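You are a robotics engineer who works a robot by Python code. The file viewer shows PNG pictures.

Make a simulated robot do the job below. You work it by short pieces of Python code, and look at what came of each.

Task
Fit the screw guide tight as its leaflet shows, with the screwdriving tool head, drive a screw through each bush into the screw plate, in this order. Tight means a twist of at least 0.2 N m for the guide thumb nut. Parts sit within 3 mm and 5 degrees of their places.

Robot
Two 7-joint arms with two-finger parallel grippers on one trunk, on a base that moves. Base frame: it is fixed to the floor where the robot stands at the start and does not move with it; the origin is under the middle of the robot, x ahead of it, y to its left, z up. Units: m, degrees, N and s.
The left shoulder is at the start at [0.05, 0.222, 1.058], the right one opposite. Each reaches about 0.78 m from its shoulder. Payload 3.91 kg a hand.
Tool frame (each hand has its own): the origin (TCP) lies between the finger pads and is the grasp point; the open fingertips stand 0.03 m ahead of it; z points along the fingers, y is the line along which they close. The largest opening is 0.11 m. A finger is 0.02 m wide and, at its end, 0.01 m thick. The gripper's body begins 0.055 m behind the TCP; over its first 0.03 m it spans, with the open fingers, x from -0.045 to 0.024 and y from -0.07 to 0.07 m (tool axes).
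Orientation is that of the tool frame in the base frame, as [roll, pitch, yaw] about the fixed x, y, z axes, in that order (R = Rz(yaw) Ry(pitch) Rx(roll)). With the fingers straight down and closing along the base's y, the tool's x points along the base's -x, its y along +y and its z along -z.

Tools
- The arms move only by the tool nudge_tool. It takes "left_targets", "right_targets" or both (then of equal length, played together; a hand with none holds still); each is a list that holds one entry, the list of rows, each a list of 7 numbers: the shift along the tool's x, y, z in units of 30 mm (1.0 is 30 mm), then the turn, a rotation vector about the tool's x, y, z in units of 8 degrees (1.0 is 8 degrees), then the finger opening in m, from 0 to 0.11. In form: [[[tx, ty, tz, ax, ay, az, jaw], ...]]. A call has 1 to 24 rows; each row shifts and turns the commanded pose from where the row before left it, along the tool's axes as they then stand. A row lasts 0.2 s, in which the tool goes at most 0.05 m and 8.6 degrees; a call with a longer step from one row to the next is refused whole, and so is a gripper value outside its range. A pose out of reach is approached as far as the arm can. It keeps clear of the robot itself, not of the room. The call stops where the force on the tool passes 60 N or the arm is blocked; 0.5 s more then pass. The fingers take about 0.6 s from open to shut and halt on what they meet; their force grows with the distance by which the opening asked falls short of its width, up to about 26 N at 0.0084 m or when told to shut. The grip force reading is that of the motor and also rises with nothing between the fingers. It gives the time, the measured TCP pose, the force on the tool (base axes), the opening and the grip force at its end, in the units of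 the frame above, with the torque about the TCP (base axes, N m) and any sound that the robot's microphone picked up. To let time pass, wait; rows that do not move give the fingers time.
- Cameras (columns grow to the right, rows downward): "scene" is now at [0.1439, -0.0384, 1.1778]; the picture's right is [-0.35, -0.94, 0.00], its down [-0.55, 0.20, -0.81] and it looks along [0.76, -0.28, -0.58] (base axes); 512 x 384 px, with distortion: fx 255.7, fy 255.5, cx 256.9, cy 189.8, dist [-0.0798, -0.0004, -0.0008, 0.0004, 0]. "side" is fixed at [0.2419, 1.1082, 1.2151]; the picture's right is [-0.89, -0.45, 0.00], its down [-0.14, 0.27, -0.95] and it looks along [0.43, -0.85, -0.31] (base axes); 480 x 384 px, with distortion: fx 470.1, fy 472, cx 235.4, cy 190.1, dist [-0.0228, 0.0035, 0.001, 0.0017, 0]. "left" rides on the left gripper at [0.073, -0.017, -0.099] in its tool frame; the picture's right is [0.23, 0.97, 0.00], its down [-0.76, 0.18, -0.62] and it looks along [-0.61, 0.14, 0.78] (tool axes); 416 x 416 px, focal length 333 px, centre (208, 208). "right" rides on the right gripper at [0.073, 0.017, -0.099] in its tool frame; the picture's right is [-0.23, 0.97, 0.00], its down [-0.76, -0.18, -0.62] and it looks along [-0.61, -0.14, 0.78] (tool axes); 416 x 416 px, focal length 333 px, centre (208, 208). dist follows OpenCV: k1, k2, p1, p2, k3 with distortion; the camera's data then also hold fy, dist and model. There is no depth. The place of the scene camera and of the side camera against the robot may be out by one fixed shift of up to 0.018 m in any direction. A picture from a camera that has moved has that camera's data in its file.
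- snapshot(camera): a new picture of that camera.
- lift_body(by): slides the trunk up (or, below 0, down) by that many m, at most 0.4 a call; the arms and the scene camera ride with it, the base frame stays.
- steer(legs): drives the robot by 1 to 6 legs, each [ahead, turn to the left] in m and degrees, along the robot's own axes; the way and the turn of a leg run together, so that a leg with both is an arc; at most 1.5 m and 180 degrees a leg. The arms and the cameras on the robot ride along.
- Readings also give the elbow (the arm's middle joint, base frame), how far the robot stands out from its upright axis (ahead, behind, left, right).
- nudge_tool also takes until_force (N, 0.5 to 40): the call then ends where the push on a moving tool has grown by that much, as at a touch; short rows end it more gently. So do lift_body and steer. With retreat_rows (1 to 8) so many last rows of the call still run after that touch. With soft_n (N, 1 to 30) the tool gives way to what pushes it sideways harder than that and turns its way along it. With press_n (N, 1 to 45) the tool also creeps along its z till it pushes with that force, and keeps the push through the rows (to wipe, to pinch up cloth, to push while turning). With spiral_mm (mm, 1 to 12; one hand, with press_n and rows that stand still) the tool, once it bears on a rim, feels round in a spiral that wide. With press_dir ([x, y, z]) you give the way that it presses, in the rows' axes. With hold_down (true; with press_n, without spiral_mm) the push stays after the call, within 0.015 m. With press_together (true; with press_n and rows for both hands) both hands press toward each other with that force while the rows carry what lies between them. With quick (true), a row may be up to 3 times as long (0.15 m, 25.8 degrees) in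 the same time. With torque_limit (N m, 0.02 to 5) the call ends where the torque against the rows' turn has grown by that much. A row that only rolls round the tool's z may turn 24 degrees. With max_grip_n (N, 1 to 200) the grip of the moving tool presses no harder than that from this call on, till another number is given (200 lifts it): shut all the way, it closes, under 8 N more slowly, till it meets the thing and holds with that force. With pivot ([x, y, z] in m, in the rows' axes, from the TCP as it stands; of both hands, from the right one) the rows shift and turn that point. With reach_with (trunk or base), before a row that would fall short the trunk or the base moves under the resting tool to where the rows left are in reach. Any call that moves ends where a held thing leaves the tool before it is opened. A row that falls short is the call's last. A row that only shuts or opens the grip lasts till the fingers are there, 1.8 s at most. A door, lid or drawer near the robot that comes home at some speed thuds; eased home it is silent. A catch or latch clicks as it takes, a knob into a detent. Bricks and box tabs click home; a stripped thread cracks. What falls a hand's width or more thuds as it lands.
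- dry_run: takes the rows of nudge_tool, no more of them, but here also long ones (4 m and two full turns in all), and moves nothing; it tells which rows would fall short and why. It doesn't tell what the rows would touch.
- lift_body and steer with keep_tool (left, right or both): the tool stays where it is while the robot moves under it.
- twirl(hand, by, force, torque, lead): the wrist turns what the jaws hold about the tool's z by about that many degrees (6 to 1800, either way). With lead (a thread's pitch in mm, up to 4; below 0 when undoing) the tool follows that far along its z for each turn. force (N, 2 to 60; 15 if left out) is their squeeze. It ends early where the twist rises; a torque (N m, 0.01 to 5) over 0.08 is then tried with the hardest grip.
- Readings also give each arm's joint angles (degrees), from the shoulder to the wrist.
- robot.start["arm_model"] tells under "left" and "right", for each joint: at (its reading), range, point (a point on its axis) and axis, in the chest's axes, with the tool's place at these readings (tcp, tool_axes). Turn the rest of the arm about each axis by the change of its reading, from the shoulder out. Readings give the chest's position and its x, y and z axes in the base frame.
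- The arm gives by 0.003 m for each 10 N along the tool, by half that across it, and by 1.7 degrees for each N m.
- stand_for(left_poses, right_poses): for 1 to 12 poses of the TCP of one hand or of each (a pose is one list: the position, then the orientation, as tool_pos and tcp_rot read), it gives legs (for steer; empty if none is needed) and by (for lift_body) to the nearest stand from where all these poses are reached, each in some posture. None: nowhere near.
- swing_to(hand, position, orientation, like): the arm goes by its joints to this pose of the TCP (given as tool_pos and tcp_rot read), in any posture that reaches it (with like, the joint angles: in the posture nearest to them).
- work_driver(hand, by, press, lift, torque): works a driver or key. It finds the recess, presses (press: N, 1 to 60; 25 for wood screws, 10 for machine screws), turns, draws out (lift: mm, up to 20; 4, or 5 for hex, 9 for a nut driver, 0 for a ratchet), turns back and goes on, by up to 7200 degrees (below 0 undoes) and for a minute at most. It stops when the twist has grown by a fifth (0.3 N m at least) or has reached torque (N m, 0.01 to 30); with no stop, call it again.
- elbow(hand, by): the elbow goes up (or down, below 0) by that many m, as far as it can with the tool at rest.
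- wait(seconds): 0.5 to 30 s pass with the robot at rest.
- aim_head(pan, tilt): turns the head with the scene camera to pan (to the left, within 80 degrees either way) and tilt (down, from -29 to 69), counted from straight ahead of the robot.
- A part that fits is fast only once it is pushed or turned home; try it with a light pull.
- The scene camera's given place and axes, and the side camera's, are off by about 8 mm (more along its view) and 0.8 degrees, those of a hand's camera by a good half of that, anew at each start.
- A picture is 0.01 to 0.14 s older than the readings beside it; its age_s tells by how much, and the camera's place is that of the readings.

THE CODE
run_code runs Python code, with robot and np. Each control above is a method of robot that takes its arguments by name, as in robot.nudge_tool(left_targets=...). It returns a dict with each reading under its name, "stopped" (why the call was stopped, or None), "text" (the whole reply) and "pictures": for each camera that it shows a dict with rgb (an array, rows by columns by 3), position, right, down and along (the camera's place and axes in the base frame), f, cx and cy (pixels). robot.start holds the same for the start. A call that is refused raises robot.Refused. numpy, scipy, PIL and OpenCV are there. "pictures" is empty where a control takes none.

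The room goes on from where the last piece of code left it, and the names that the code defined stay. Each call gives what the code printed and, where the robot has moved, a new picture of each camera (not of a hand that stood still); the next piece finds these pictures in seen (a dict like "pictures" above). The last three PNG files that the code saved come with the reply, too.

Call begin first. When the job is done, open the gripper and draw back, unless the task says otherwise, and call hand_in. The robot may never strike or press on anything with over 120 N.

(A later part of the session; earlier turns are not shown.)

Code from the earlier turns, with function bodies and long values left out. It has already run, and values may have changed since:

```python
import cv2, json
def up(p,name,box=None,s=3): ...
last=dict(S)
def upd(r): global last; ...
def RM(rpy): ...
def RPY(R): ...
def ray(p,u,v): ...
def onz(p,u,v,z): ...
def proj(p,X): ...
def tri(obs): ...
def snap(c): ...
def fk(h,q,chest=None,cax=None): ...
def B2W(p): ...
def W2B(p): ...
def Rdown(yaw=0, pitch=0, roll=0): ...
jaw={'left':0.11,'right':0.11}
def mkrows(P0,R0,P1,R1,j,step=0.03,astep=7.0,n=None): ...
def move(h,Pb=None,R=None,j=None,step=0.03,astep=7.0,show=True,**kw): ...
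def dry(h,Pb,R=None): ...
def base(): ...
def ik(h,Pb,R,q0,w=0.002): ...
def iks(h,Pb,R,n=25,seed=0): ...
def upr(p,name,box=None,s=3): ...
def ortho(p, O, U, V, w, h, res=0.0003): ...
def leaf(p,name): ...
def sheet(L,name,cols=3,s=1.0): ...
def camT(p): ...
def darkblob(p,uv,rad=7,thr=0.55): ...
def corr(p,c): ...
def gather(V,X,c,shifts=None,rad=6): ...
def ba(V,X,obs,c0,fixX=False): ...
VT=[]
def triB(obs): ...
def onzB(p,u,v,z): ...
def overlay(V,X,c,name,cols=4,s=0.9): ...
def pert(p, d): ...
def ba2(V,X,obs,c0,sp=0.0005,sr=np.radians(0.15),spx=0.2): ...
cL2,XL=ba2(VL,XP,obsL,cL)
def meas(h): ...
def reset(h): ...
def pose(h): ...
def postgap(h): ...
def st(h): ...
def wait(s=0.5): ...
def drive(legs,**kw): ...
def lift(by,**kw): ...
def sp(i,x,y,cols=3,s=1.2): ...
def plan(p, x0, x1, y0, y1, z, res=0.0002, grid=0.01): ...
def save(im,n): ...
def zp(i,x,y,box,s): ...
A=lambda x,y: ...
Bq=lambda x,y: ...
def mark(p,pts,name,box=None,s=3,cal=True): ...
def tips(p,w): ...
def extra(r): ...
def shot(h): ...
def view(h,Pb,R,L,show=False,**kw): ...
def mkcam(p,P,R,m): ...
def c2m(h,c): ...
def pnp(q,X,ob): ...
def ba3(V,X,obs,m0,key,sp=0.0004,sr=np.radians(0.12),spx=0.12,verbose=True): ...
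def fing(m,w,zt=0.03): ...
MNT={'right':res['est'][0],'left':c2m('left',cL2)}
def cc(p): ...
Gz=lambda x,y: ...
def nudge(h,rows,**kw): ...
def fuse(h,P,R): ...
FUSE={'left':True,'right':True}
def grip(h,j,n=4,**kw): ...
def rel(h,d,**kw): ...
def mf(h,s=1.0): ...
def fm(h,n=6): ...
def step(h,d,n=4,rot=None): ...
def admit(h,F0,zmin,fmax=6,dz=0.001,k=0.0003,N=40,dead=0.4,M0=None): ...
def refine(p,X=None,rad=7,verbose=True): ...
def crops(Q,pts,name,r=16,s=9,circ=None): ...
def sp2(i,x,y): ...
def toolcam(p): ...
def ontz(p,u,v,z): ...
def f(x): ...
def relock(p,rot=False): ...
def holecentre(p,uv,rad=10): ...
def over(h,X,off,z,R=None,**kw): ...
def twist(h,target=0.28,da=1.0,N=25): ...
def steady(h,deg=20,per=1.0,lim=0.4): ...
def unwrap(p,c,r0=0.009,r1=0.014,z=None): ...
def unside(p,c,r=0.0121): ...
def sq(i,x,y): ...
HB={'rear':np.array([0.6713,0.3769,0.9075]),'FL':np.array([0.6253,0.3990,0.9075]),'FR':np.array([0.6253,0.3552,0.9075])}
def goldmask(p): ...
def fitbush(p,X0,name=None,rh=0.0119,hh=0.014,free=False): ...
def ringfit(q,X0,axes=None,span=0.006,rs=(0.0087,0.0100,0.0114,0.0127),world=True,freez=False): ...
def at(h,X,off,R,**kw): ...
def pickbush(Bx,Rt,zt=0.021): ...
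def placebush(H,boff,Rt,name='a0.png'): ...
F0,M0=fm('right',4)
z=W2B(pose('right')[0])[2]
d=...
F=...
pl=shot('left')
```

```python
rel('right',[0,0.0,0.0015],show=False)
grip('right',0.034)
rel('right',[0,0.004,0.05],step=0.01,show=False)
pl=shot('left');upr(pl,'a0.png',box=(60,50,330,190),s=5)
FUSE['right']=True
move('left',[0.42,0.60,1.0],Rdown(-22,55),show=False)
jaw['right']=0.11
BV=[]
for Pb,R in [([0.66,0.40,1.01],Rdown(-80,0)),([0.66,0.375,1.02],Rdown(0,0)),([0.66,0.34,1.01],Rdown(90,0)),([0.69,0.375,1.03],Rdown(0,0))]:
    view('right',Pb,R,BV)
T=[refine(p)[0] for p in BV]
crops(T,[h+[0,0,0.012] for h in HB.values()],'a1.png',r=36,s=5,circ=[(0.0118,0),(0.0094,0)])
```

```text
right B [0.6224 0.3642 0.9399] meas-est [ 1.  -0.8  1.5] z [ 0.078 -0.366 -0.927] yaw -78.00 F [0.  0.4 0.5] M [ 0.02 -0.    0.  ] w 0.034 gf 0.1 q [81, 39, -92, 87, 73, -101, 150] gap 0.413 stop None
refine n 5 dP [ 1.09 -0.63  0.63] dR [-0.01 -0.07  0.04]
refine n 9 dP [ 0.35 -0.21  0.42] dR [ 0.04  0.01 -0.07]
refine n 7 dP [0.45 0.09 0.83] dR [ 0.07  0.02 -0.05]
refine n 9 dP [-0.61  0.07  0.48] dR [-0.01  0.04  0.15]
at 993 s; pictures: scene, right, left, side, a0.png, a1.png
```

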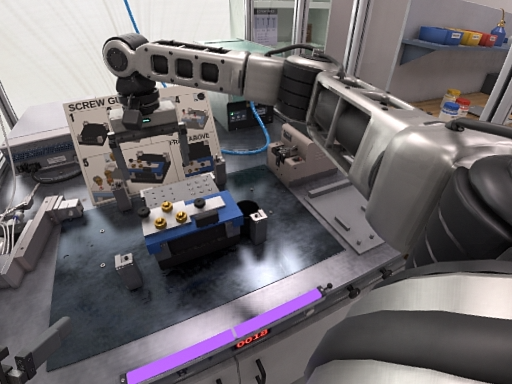

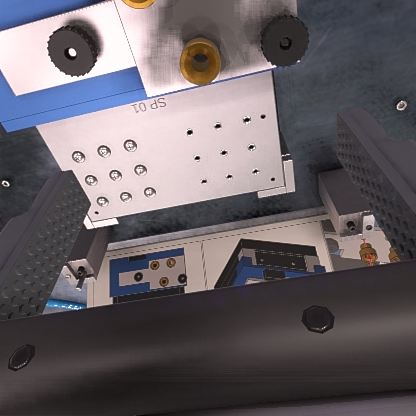

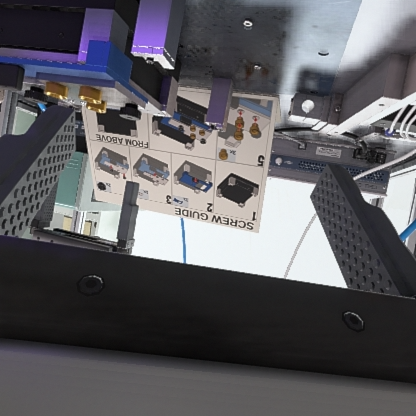

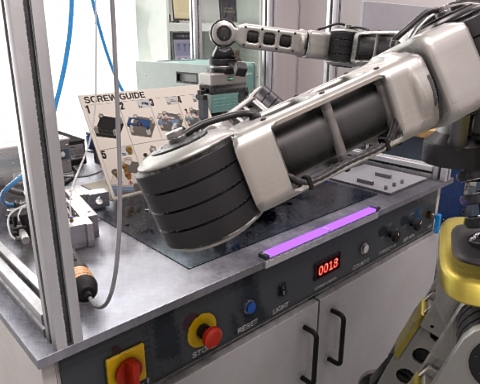

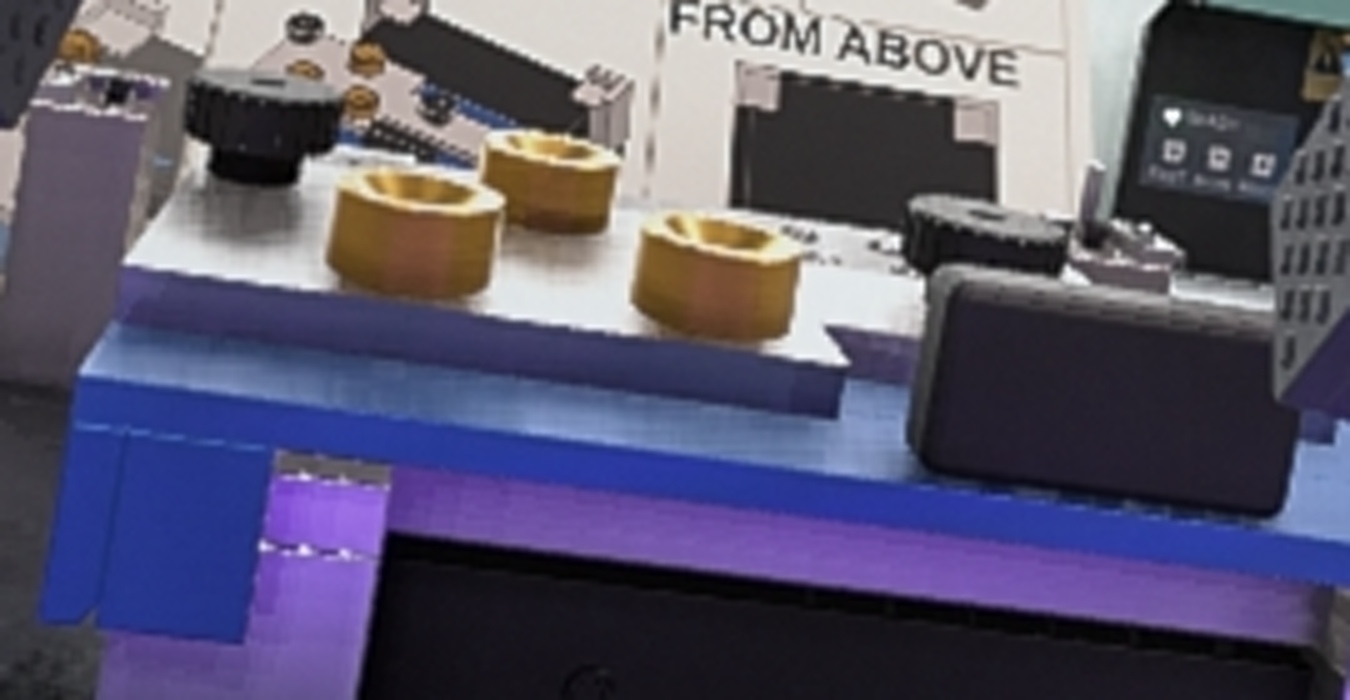

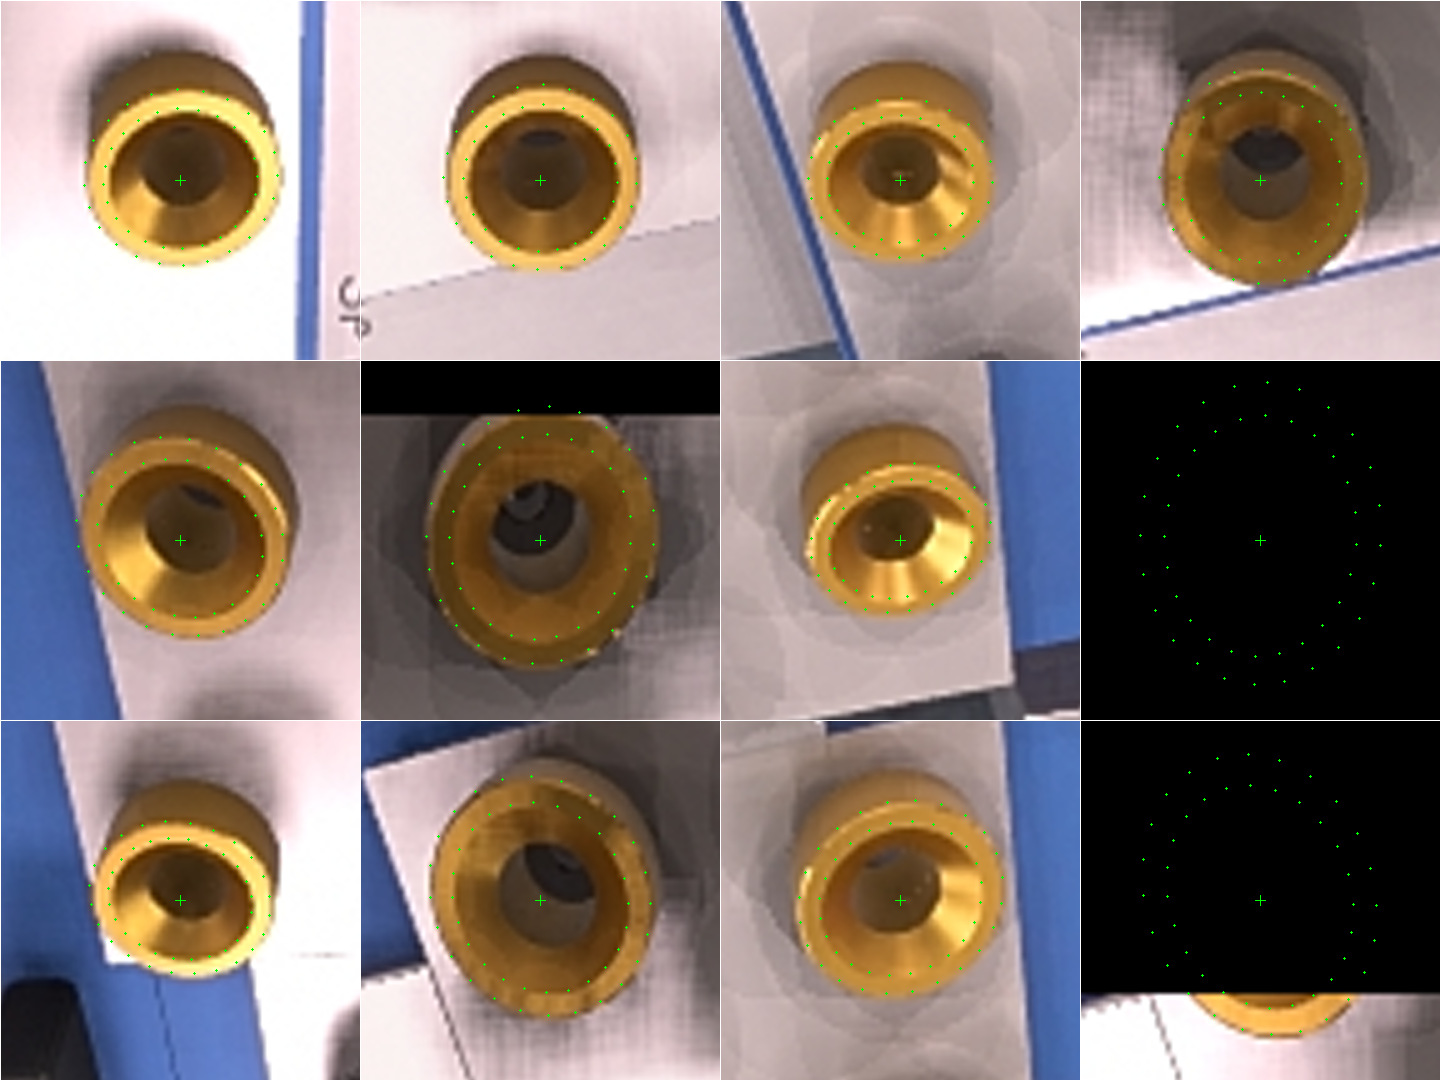

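```python
move('left',[0.30,0.72,1.03],Rdown(0,20))
W=[]
for Pb,R in [([0.66,0.62,1.06],Rdown(70,10)),([0.72,0.64,1.04],Rdown(55,25)),([0.80,0.62,1.0],Rdown(45,45)),([0.78,0.60,0.93],Rdown(60,55)),([0.68,0.64,0.92],Rdown(85,45)),([0.58,0.68,0.93],Rdown(85,30))]:
    view('right',Pb,R,W,show=True)
sheet([p['rgb'][:320][::-1,::-1] for p in W],'a0.png',cols=2,s=1.8)
```

```text
left B [0.3001 0.72   1.0302] meas-est [0.5 0.1 1.6] z [ 0.342 -0.    -0.94 ] yaw 0.01 F [-0.9  0.2 -0.5] M [-0.02  0.    0.01] w 0.1098 gf 0.0 q [78, 66, -71, 142, -101, 85, -129] gap 0.237 stop None
right B [0.66   0.62   1.0601] meas-est [0.4 0.1 1.1] z [ 0.06   0.163 -0.985] yaw 70.01 F [ 0.5  0.7 -0.1] M [-0.    0.01  0.  ] w 0.1102 gf 0.1 q [92, 2, -78, 37, 84, -88, -11] gap 0.5 stop None
right B [0.72   0.64   1.0399] meas-est [ 0.4  0.1 -0.7] z [ 0.242  0.346 -0.907] yaw 54.99 F [ 0.6 -0.7 -0.1] M [-0.01  0.02  0.02] w 0.1102 gf 0.1 q [89, 0, -76, 27, 79, -71, -4] gap 0.5 stop None
right B [0.7999 0.6199 1.0002] meas-est [-1.1 -0.9  1.5] z [ 0.5    0.5   -0.707] yaw 45.03 F [ 1.1  0.6 -0.7] M [ 0.    0.02 -0.02] w 0.1102 gf 0.1 q [80, 7, -76, 28, 74, -43, 0] gap 0.501 stop None
right B [0.7799 0.6    0.9301] meas-est [-0.9  0.   0.4] z [ 0.41   0.709 -0.574] yaw 59.98 F [-0.   0.3  0.3] M [ 0.01 -0.02  0.  ] w 0.1102 gf 0.0 q [66, 16, -66, 40, 86, -31, -29] gap 0.492 stop None
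right B [0.68   0.6399 0.9201] meas-est [ 0.6 -0.8  0.8] z [ 0.061  0.704 -0.707] yaw 84.99 F [ 0.4  0.1 -0.1] M [-0.02  0.02 -0.01] w 0.1102 gf 0.1 q [67, 15, -69, 48, 93, -48, -42] gap 0.494 stop None
right B [0.5799 0.68   0.9302] meas-est [-0.7 -0.6  1.3] z [ 0.044  0.498 -0.866] yaw 85.01 F [-0.   0.6  0.1] M [-0.    0.01  0.03] w 0.1102 gf 0.1 q [73, 11, -81, 65, 78, -58, -9] gap 0.5 stop None
at 1006 s; pictures: scene, right, left, side, a0.png
```

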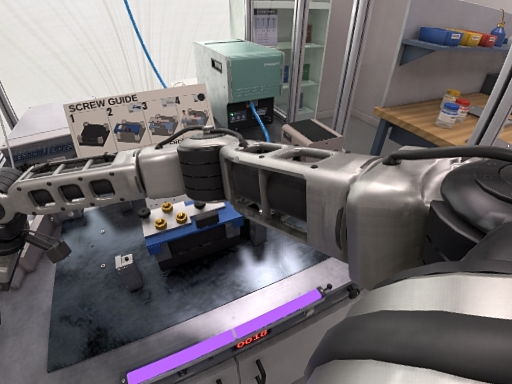

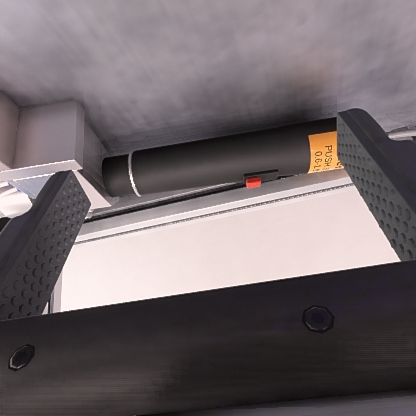

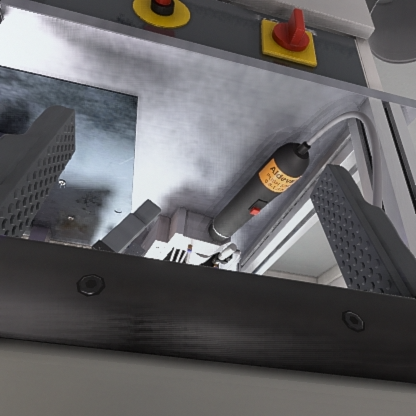

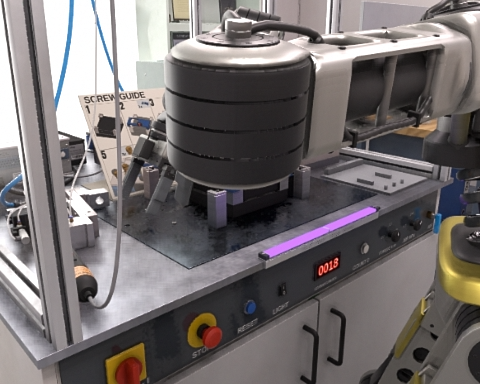

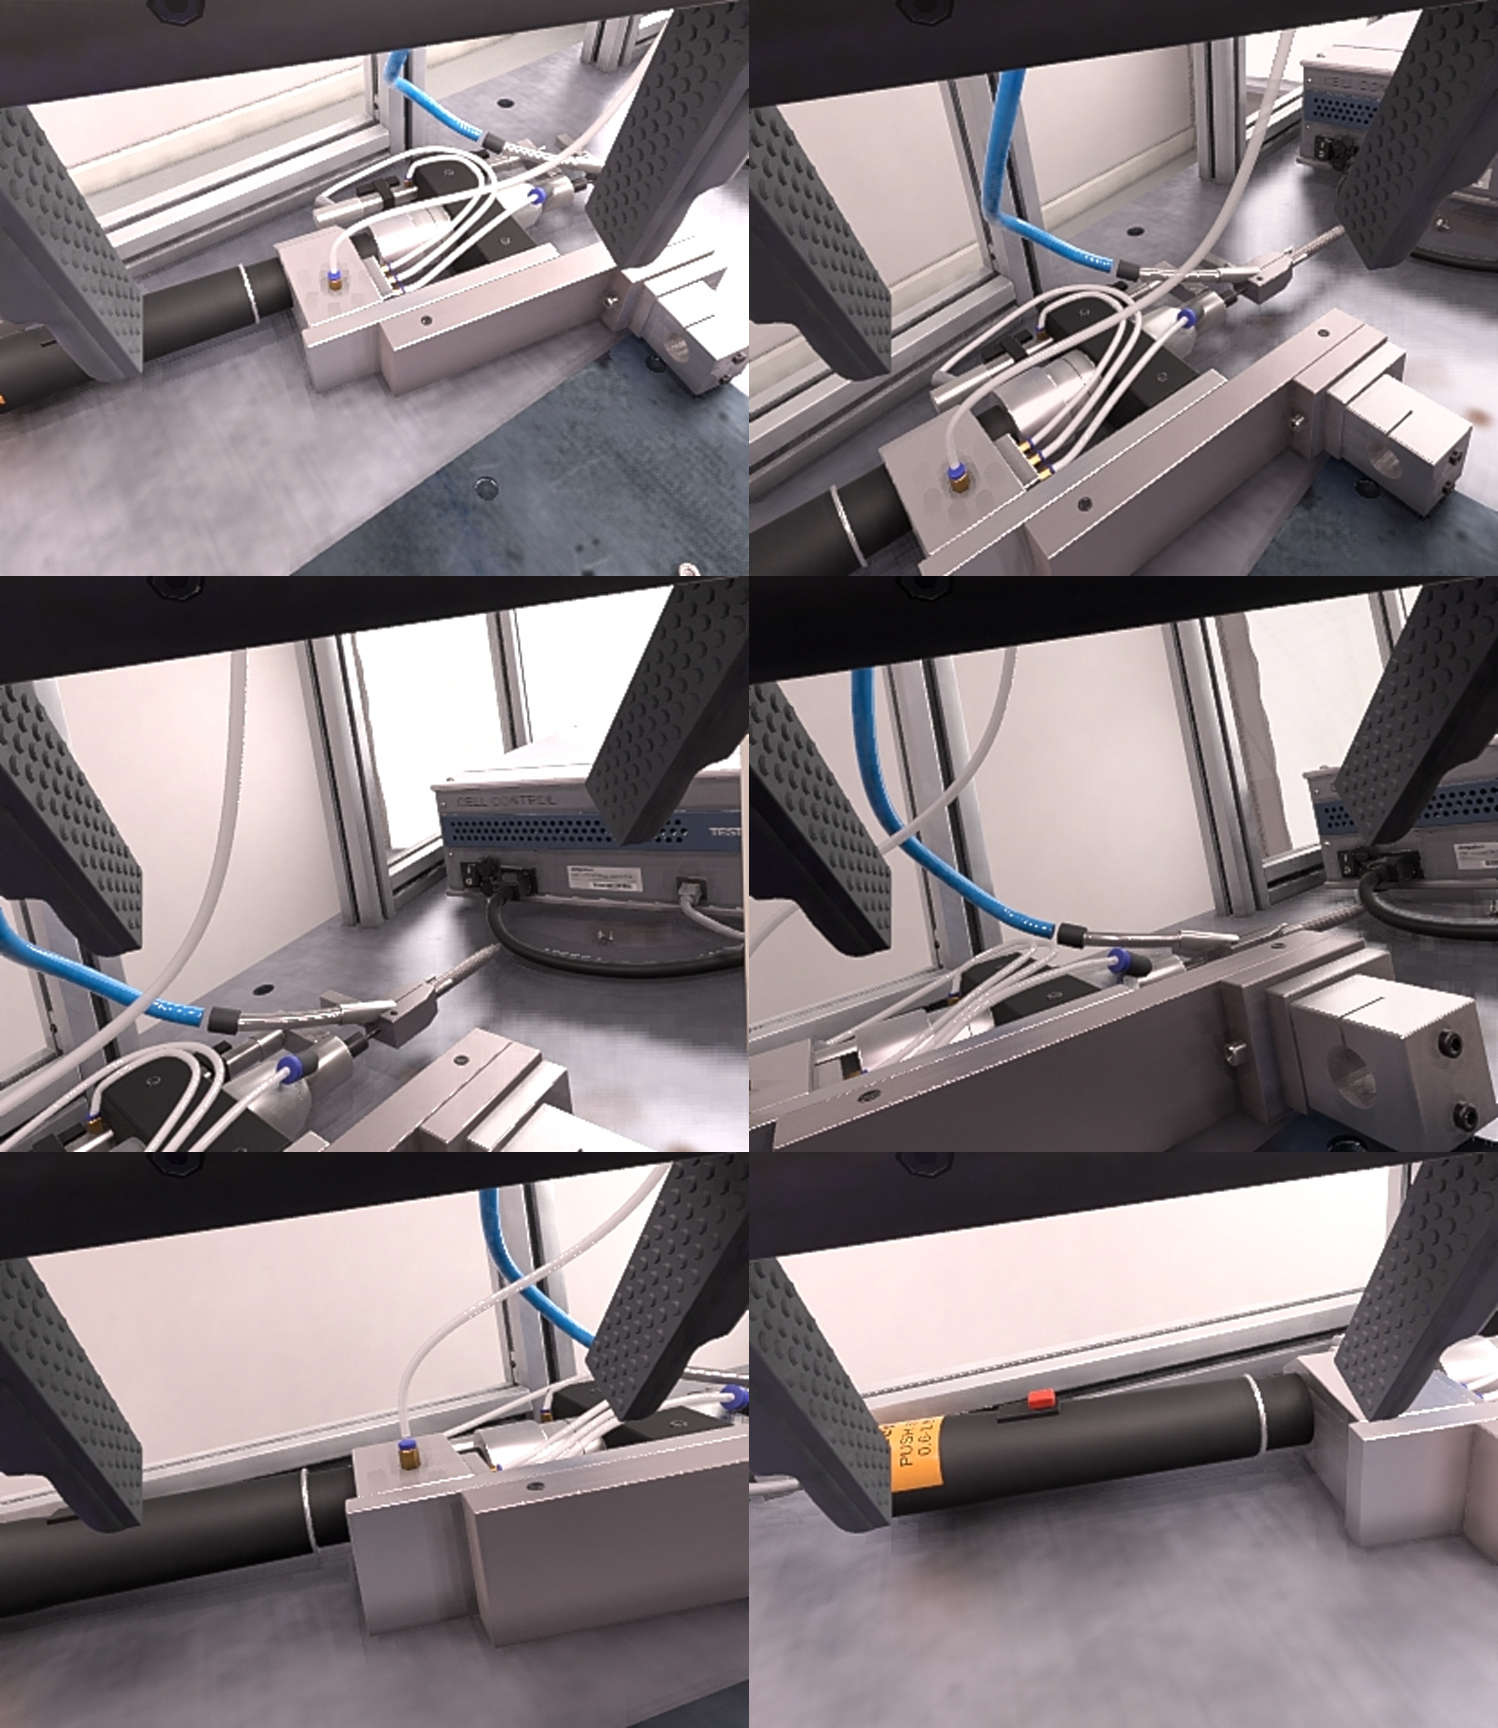

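```python
T=[cc(p) for p in W]
def sr(i,x,y): return (T[i],415-((x-(i%2)*749+0.5)/1.8-0.5),319-((y-(i//2)*576+0.5)/1.8-0.5))
K={}
for n,l in dict(
 tip=[(1,1342,229),(2,499,947),(3,1362,910)],
 nosebase=[(1,1292,261),(2,437,986)],
 spinehole1=[(0,427,320),(1,1085,505),(3,869,1096),(4,535,1486)],
 spinehole2=[(1,1323,332),(2,461,1060),(3,1278,945)],
 fitting=[(0,334,273),(1,955,469),(4,406,1444)],
 fitting2=[(0,538,196),(1,1186,317),(2,289,1069),(3,1117,961),(4,737,1397)],
 plateTL=[(0,302,334),(4,347,1500),(5,1349,1429)],
 plateTR=[(0,306,346),(4,352,1510),(5,1362,1438)],
 plateBR=[(0,319,390),(4,369,1633),(5,1362,1546)],
 spineTR=[(0,393,351),(1,1049,563),(4,480,1513)],
 spineBR=[(0,398,391),(4,496,1643)],
 spineEndL=[(1,1333,309),(2,478,1028)],
 clampTopNearR=[(1,1433,463),(3,1400,1033)],
 clampTopFarR=[(1,1472,420),(3,1480,1003)],
 clampHole=[(0,676,346),(1,1384,462),(3,1353,1077)],
 hoseEnd=[(0,482,137),(1,1114,266),(2,202,1018),(3,1054,932)],
 blkscrew=[(0,505,240),(1,1162,377),(3,1055,995),(4,679,1423)],
 blkscrew2=[(0,450,172),(1,1084,312),(2,153,1080)],
 cylEnd=[(0,317,216),(1,938,399)],
 switch=[(5,1041,1398)],
 ).items():
    if len(l)>1: X,e=triB([sr(*a) for a in l]);K[n]=X;print(n,X,e)
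MNT['left']=c2m('left',cL2)
pv=corr(VT[1],cL2)
print('tail',onzB(pv,820/3,569/3,0.831),onzB(pv,845/3,571/3,0.831),'ring',onzB(pv,313/3,508/3,0.835),'front',onzB(pv,255/3,502/3,0.835))
up(W[2]['rgb'][:320][::-1,::-1],'a0.png',box=(100,180,300,290),s=7)
```

```text
tip [1.08   0.7484 0.8229] [2.1, 3.0, 0.9]
nosebase [1.0057 0.7556 0.8289] [1.3, 1.3]
spinehole1 [0.7466 0.7163 0.8527] [0.8, 0.8, 0.1, 0.4]
spinehole2 [0.9153 0.6877 0.8518] [0.5, 0.5, 0.8]
fitting [0.7166 0.7719 0.8622] [1.0, 1.0, 0.4]
fitting2 [0.8797 0.7612 0.85  ] [2.0, 1.9, 1.1, 1.7, 0.5]
plateTL [0.6821 0.7504 0.8509] [0.5, 1.7, 1.2]
plateTR [0.6814 0.742  0.8505] [1.6, 1.9, 0.5]
plateBR [0.6817 0.7408 0.8013] [0.7, 0.7, 0.8]
spineTR [0.7199 0.7103 0.8511] [1.3, 0.5, 1.5]
spineBR [0.7219 0.7123 0.8018] [0.8, 0.8]
spineEndL [0.9473 0.6955 0.8463] [0.9, 0.9]
clampTopNearR [0.8683 0.6095 0.845 ] [0.2, 0.2]
clampTopFarR [0.9105 0.6044 0.8397] [0.4, 0.4]
clampHole [0.8709 0.6308 0.8257] [0.7, 0.7, 0.1]
hoseEnd [0.8852 0.8297 0.8598] [1.7, 1.8, 1.0, 1.6]
blkscrew [0.8281 0.7388 0.8529] [1.0, 1.1, 0.4, 0.4]
blkscrew2 [0.841  0.8133 0.8562] [1.5, 1.4, 1.1]
cylEnd [0.7507 0.861  0.8231] [1.0, 1.0]
tail [0.4634 0.8533 0.831 ] [0.4525 0.8547 0.831 ] ring [0.6722 0.8133 0.835 ] front [0.6947 0.8097 0.835 ]
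at 1006 s; pictures: a0.png
```

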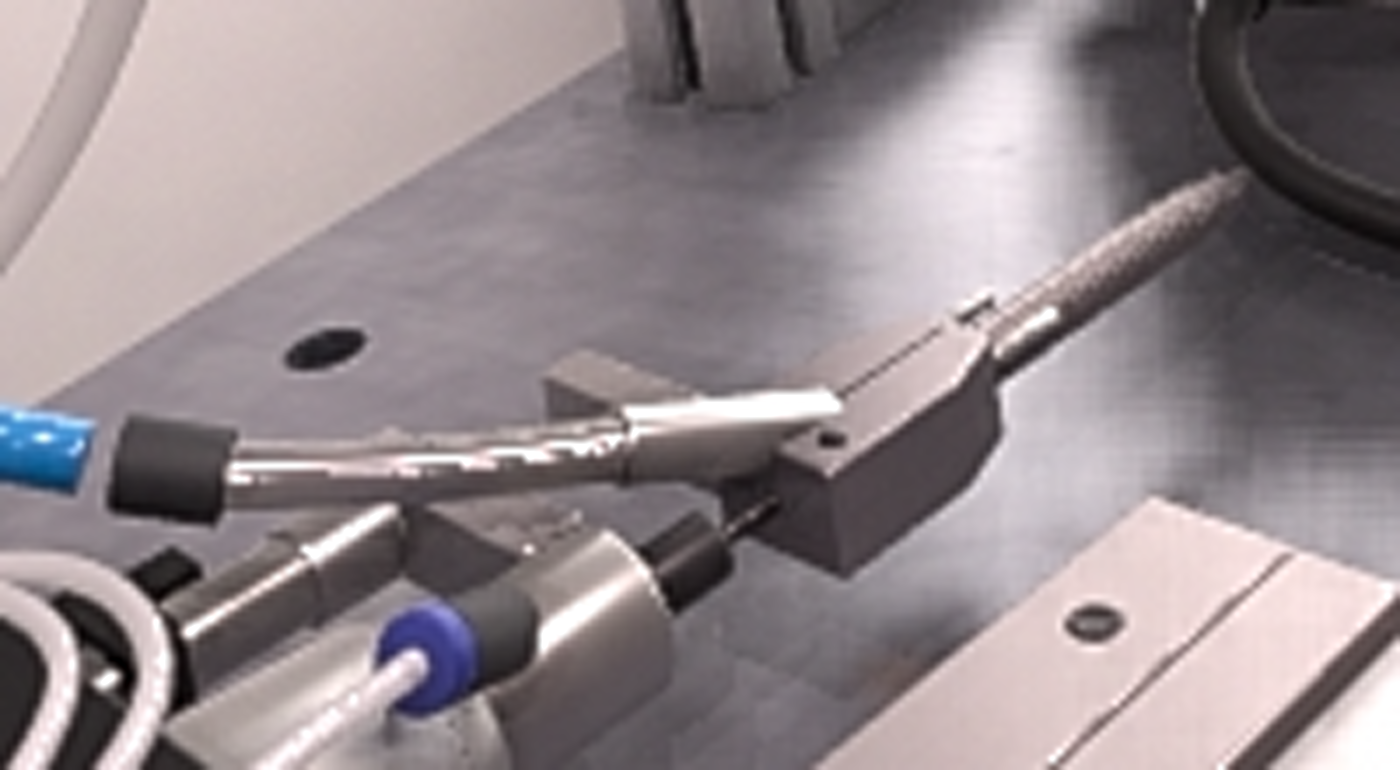

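```python
move('right',[0.58,0.62,1.06],Rdown(70,0),show=False)
move('right',[0.47,0.33,1.08],Rdown(25,0))
move('left',[0.54,0.64,1.08],Rdown(0,0));print(W2B(last['left_elbow']))
drive([[0,-30]],keep_tool='left');st('left');print(W2B(last['left_elbow']))
move('left',[0.66,0.62,1.08],Rdown(0,0));print(W2B(last['left_elbow']))
drive([[0,-30]],keep_tool='left');st('left');st('right');print(W2B(last['left_elbow']))
r=upd(robot.aim_head(pan=50,tilt=30))
```

```text
right B [0.4701 0.33   1.0798] meas-est [ 0.8 -0.3 -1.3] z [ 0.  0. -1.] yaw 25.01 F [ 0.9  0.2 -0.1] M [ 0.   -0.01 -0.01] w 0.1102 gf 0.1 q [95, 65, -77, 128, 103, -102, 65] gap 0.29 stop None
left B [0.54   0.64   1.0801] meas-est [0.2 0.  0.6] z [-0.001 -0.    -1.   ] yaw 0.01 F [-0.4  0.3 -0.2] M [-0.03 -0.   -0.01] w 0.1098 gf 0.1 q [94, 7, -79, 62, -90, 102, -148] gap 0.158 stop None
[0.291  0.7677 1.2148]
base B [0.0734 0.4066] heading -5.32 chest 1.183 stands [0.491, 0.293, 0.525, 0.547]
left B [0.5417 0.6395 1.0793] meas-est [0. 0. 0.] z [-0.003 -0.002 -1.   ] yaw -0.02 F [ 0.1 -0.2 -0.4] M [-0.01 -0.03  0.01] w 0.1098 gf 0.0 q [90, 55, -74, 100, -86, 105, -129] gap 0.069 stop None
[0.3482 0.844  1.1931]
left B [0.6606 0.6202 1.08  ] meas-est [0.6 0.2 0.1] z [-0.004 -0.001 -1.   ] yaw -0.06 F [ 0.9 -0.4  0.8] M [-0.01 -0.   -0.02] w 0.1098 gf 0.0 q [93, 34, -77, 61, -94, 104, -147] gap 0.141 stop None
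[0.4115 0.7541 1.2051]
base B [0.0767 0.405 ] heading -35.02 chest 1.183 stands [0.407, 0.293, 0.574, 0.548]
left B [0.6602 0.6213 1.0816] meas-est [0. 0. 0.] z [ 0.003  0.    -1.   ] yaw 0.08 F [ 0.2 -0.9 -0.1] M [ 0.03  0.01 -0.02] w 0.1098 gf 0.0 q [88, 88, -71, 94, -88, 106, -138] gap 0.107 stop None
right B [0.2059 0.0272 1.08  ] meas-est [0. 0. 0.] z [ 0.004  0.003 -1.   ] yaw -35.12 F [-0.1 -1.  -0.8] M [-0.02 -0.01  0.03] w 0.1102 gf 0.0 q [94, 65, -75, 129, 103, -102, 65] gap 0.328 stop None
[0.4372 0.7864 1.1856]
at 1025 s; pictures: scene, right, left, side
```

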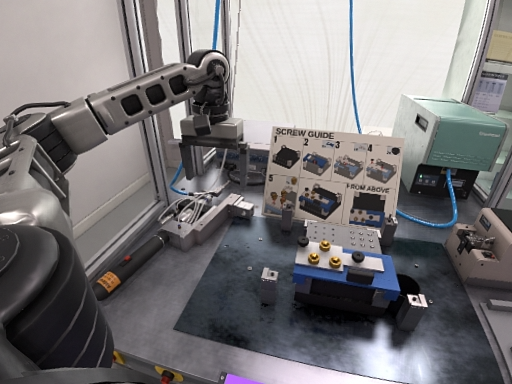

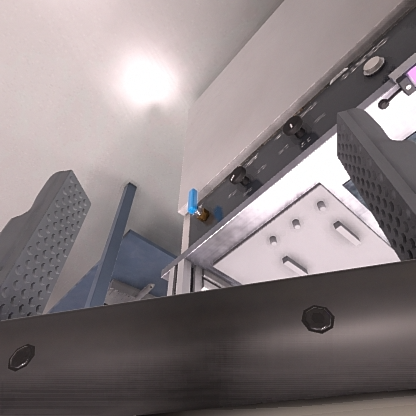

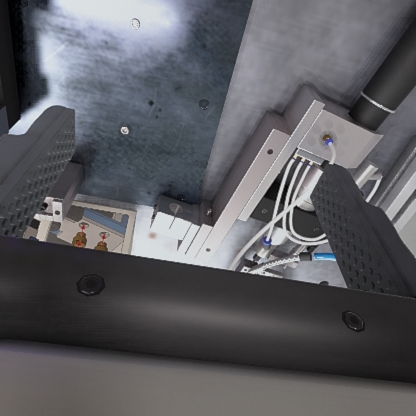

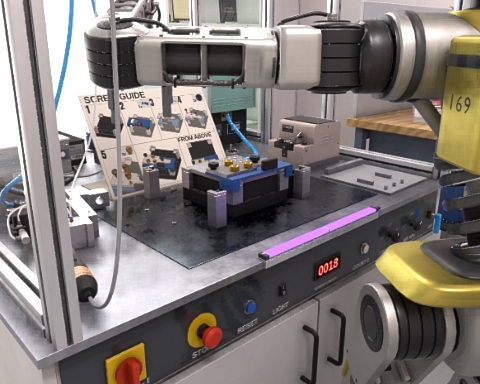

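```python
def curve3(A,B,pa,pb):
    # for each point of pa find the closest ray crossing on polyline pb
    out=[]
    pb=np.array(pb,float);dense=np.vstack([np.linspace(pb[i],pb[i+1],30) for i in range(len(pb)-1)])
    for a in pa:
        best=min((tri([A(*a),B(*b)]) for b in dense),key=lambda t:t[1][0]);out.append((W2B(best[0]).round(3),best[1][0]))
    return out
for x in curve3(lambda x,y:sr(4,x,y),lambda x,y:sr(1,x,y),[(404,1400),(430,1340),(500,1295),(580,1245),(650,1180)],[(955,430),(975,402),(1060,358),(1140,310),(1200,255),(1245,185),(1272,100),(1287,35)]): print(x)
for x in curve3(lambda x,y:sr(2,x,y),lambda x,y:sr(3,x,y),[(140,1010),(200,920),(230,820),(240,660)],[(755,950),(830,890),(900,840),(970,770),(1000,710),(1012,650)]): print(x)
r=upd(robot.elbow(hand='left',by=0.07));extra(r)
TT=[]
for Pb,R in [([0.72,0.66,1.03],Rdown(30,0)),([0.76,0.67,1.0],Rdown(80,0)),([0.72,0.70,0.98],Rdown(0,10))]:
    view('left',Pb,R,TT,show=True)
sheet([p['rgb'][:300][::-1,::-1] for p in TT],'a0.png',cols=2,s=1.9)
```

```text
(array([0.722, 0.776, 0.881]), 2.0)
(array([0.729, 0.756, 0.907]), 0.3)
(array([0.752, 0.735, 0.921]), 0.3)
(array([0.776, 0.717, 0.935]), 0.3)
(array([0.793, 0.7  , 0.952]), 0.3)
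(array([0.786, 0.706, 0.943]), 0.0)
(array([0.801, 0.691, 0.965]), 0.1)
(array([0.813, 0.69 , 0.988]), 3.1)
(array([0.851, 0.732, 1.022]), 23.0)
   > left hand out of reach, approached as far as the arm can: row 1
left B [0.7202 0.6594 1.0292] meas-est [-0.1 -0.4 -0.4] z [-0.003 -0.001 -1.   ] yaw 30.09 F [-0.1  0.7  0.4] M [ 0.    0.   -0.02] w 0.1098 gf 0.0 q [82, 83, -74, 75, -92, 96, -123] gap 0.124 stop None
left B [0.7602 0.6705 1.    ] meas-est [0.  0.9 0.2] z [-0.001 -0.001 -1.   ] yaw 79.99 F [-0.   0.4  0.3] M [-0.01  0.05  0.01] w 0.1098 gf 0.0 q [78, 76, -74, 60, -94, 93, -81] gap 0.156 stop None
left B [0.7195 0.6999 0.9798] meas-est [-1.5 -0.2 -0.7] z [ 0.174 -0.    -0.985] yaw -0.01 F [-0.1 -0.   0.1] M [0.01 0.01 0.  ] w 0.1098 gf 0.0 q [70, 93, -75, 83, -92, 75, -153] gap 0.09 stop None
at 1035 s; pictures: scene, left, side, a0.png
```

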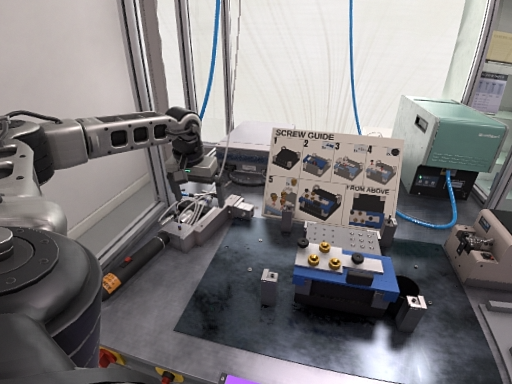

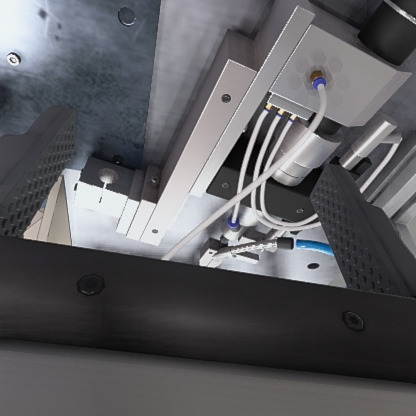

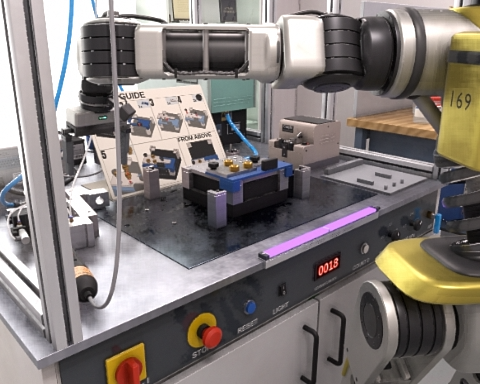

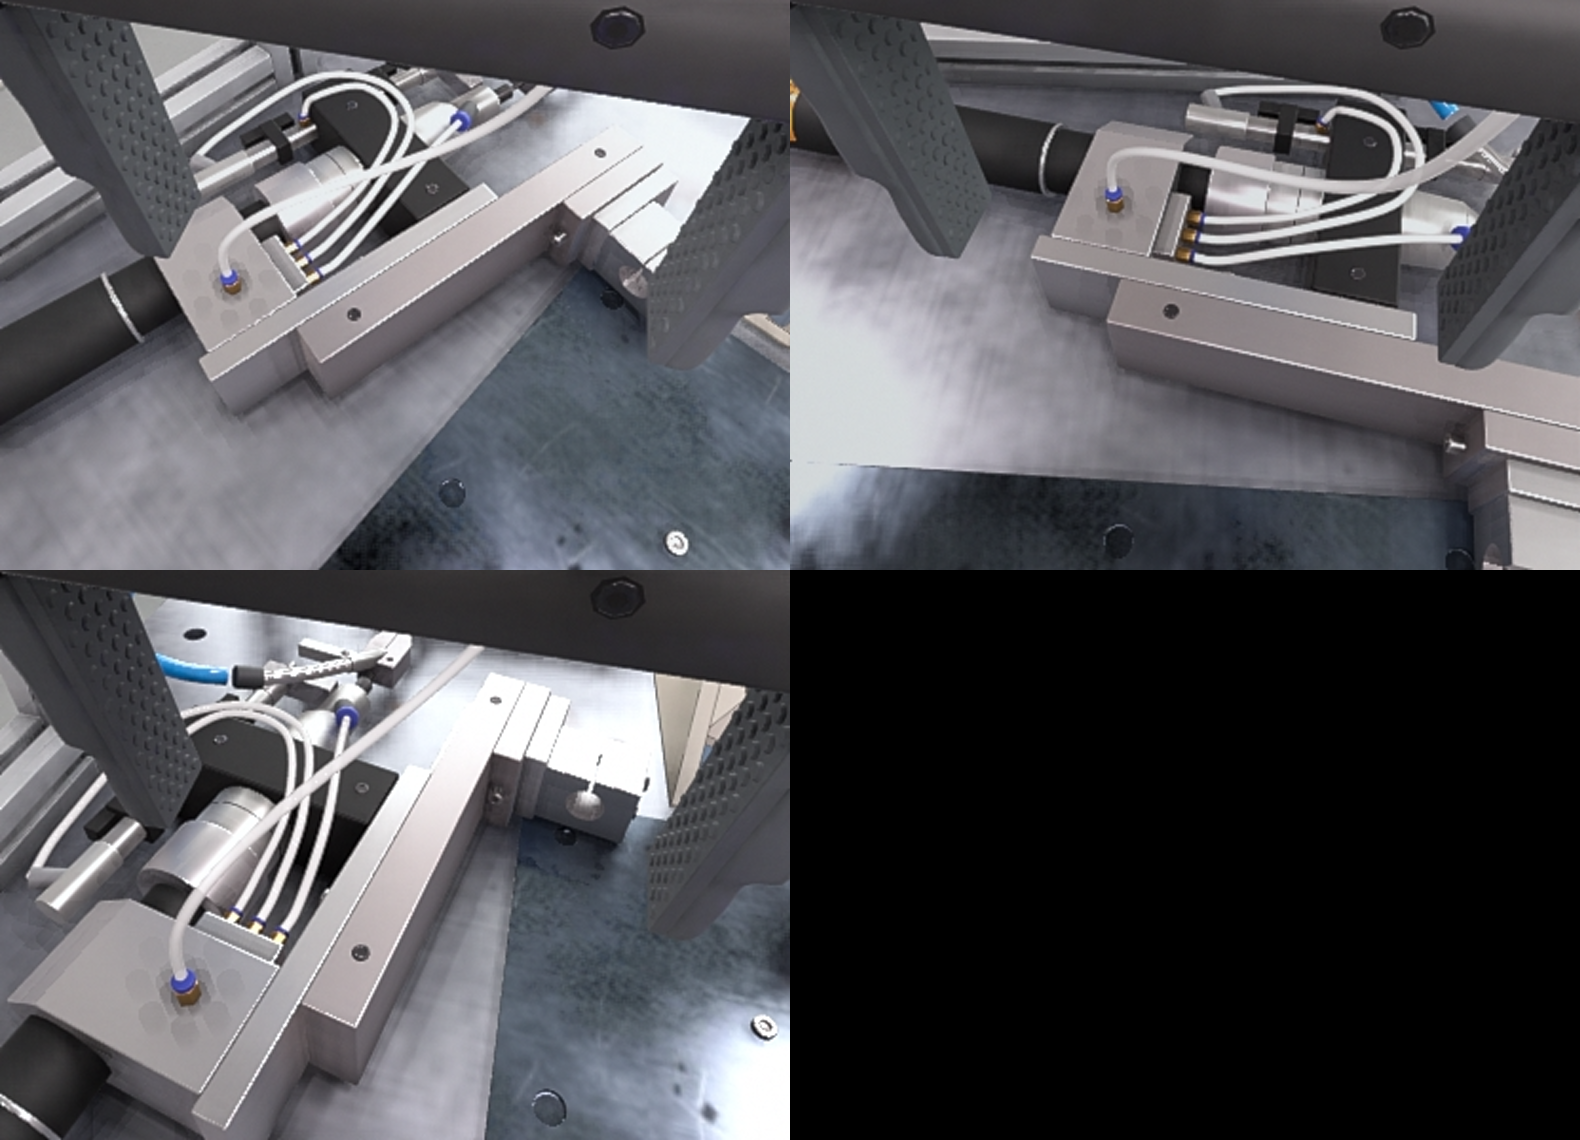

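```python
T=[cc(p) for p in TT]
def sr2(i,x,y): return (T[i],415-((x-(i%2)*790+0.5)/1.9-0.5),299-((y-(i//2)*570+0.5)/1.9-0.5))
for n,l in dict(sh1=[(0,354,315),(1,1171,311),(2,361,953)],sh2=[(0,600,153),(2,496,700)],fit=[(0,228,276),(1,1113,193),(2,182,979)],bs=[(0,433,188),(1,1358,273),(2,362,788)],spTR=[(0,322,364),(1,1108,321),(2,356,1026)],plTR=[(0,212,381),(1,1032,256),(2,225,1127)],plEndL=[(0,484,184),(1,1415,313),(2,409,767)],spEndL=[(0,614,125),(2,490,673)]).items():
    X,e=triB([sr2(*a) for a in l]);K[n]=X;print(n,X,e)
av=K['sh2']-K['sh1'];av[2]=0;av/=np.linalg.norm(av);lv=np.array([-av[1],av[0],0]);print(av,np.degrees(np.arctan2(av[1],av[0])))
O=K['sh1'].copy();O[2]=0.852
def tplan(q,z,res=0.00022):
    o=O-0.12*av+0.17*lv;o[2]=z
    im=ortho(q,o,av,-lv,0.33,0.22,res).copy()
    for s_ in np.arange(-0.12,0.21,0.01):
        for l_ in np.arange(-0.04,0.171,0.01): cv2.circle(im,(int(round((s_+0.12)/res)),int(round((0.17-l_)/res))),1,(255,0,0),-1)
        cv2.putText(im,'%d'%round(s_*1000),(int((s_+0.12)/res)-10,14),0,0.4,(255,0,0),1)
    for l_ in np.arange(-0.04,0.171,0.01): cv2.putText(im,'%d'%round(l_*1000),(2,int((0.17-l_)/res)+4),0,0.4,(255,0,0),1)
    return im
save(tplan(T[1],0.852),'a0.png');save(tplan(T[0],0.852),'a1.png')
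```

```text
sh1 [0.7477 0.7173 0.8543] [0.5, 0.2, 0.4]
sh2 [0.9116 0.6871 0.8558] [0.0, 0.0]
fit [0.717  0.7704 0.8658] [0.6, 0.7, 0.7]
bs [0.8288 0.7399 0.8549] [0.1, 0.1, 0.0]
spTR [0.7214 0.7114 0.8536] [0.9, 0.1, 0.8]
plTR [0.6824 0.741  0.8538] [0.9, 0.1, 0.8]
plEndL [0.8514 0.7225 0.8526] [0.4, 0.7, 0.5]
spEndL [0.9364 0.6932 0.8553] [0.3, 0.3]
[ 0.9834 -0.1812  0.    ] -10.440144574958408
at 1035 s; pictures: a0.png, a1.png
```

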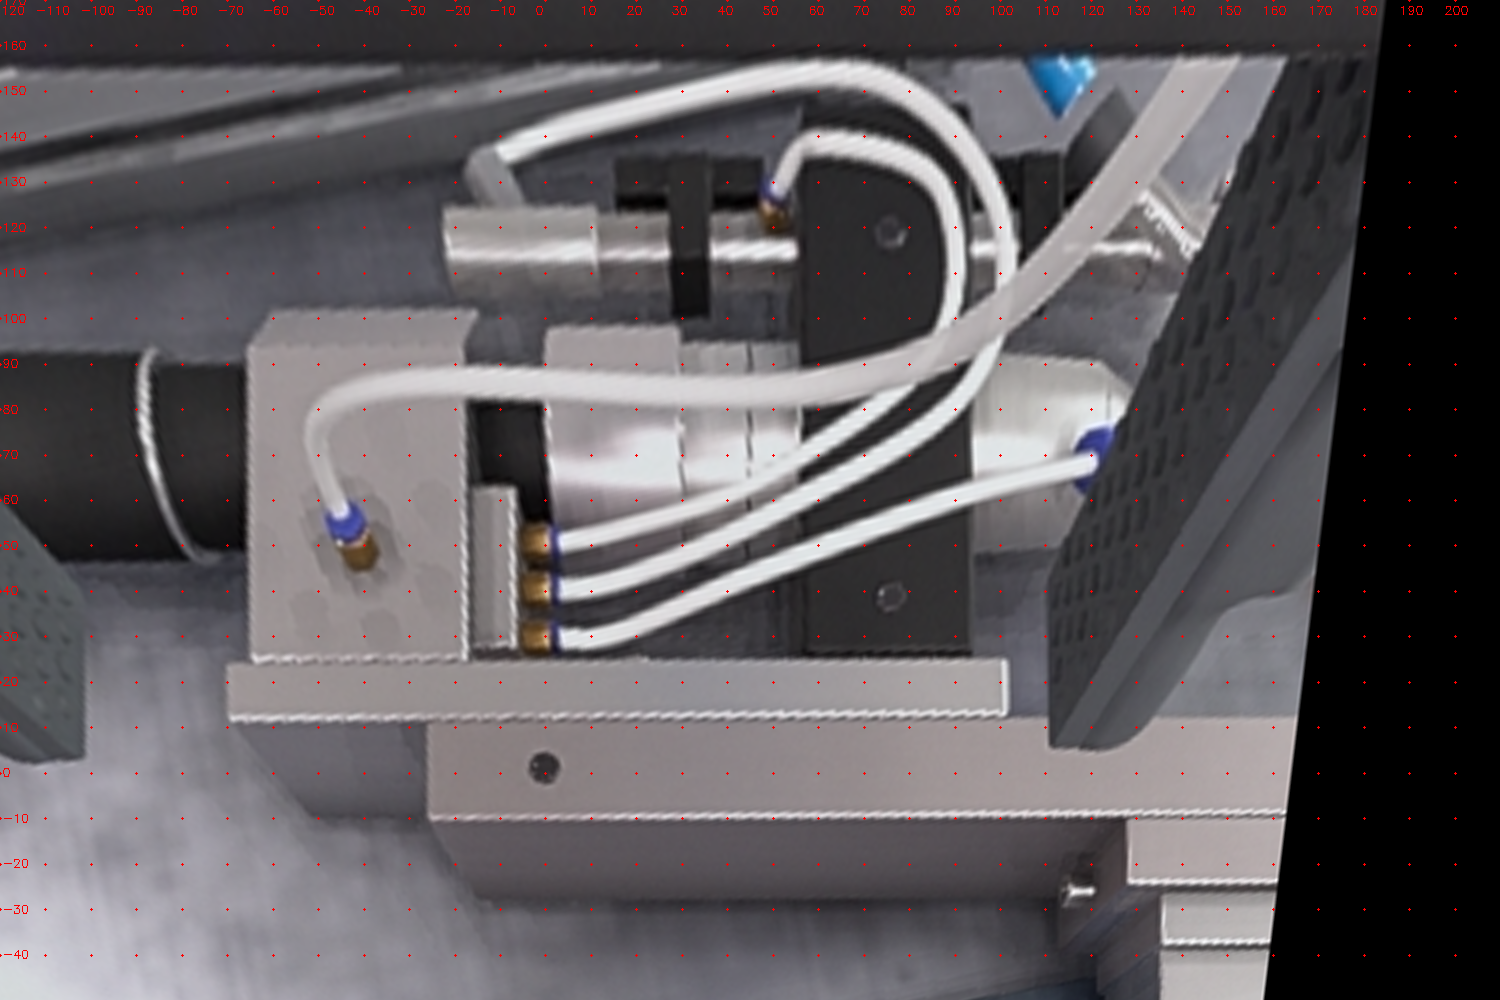

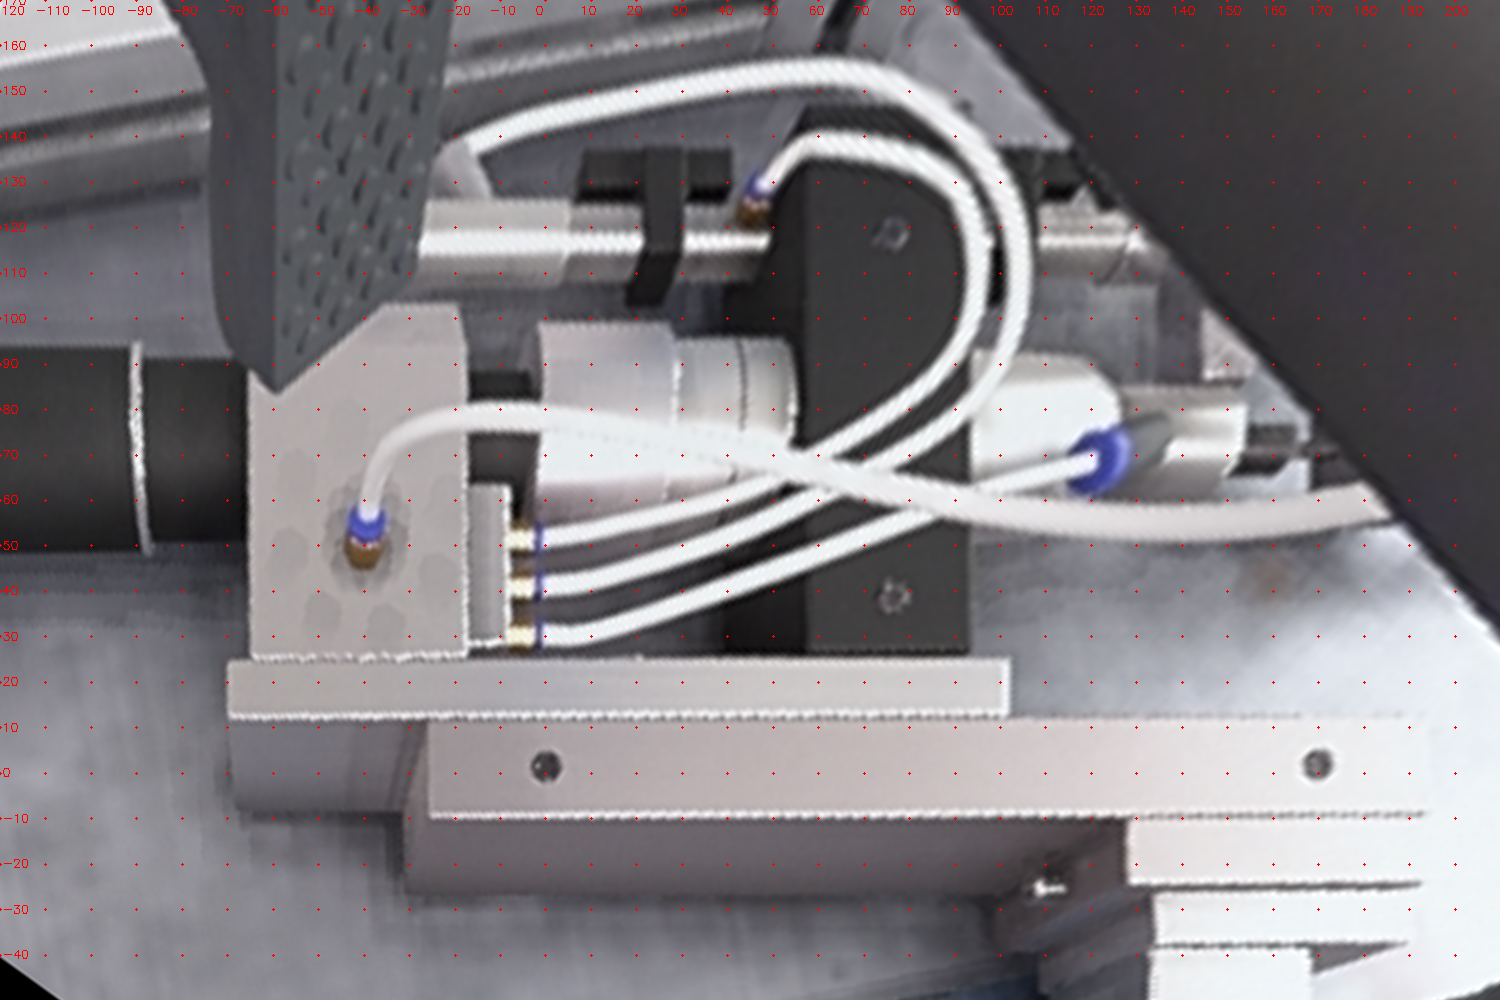

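```python
st('left'); st('right')
ps=snap('scene'); pl=snap('left'); pd=snap('side')
import inspect
up(ps,'a.png',None,2) if False else None
from PIL import Image
Image.fromarray(ps['rgb']).resize((1024,768),Image.LANCZOS).save('a.png')
Image.fromarray(pl['rgb']).resize((832,832),Image.LANCZOS).save('b.png')
Image.fromarray(pd['rgb']).resize((1200,960),Image.LANCZOS).save('c.png')
```

```text
left B [0.7195 0.6999 0.9798] meas-est [-1.5 -0.2 -0.7] z [ 0.174 -0.    -0.985] yaw -0.01 F [-0.1 -0.   0.1] M [0.01 0.01 0.  ] w 0.1098 gf 0.0 q [70, 93, -75, 83, -92, 75, -153] gap 0.09 stop None
right B [0.2059 0.0272 1.08  ] meas-est [ 0.1 -0.2  0. ] z [ 0.004  0.003 -1.   ] yaw -35.12 F [-0.4  0.3 -0.1] M [0.02 0.02 0.04] w 0.1102 gf 0.1 q [94, 65, -76, 129, 102, -102, 65] gap 0.328 stop None
at 1035 s; pictures: a.png, b.png, c.png
```

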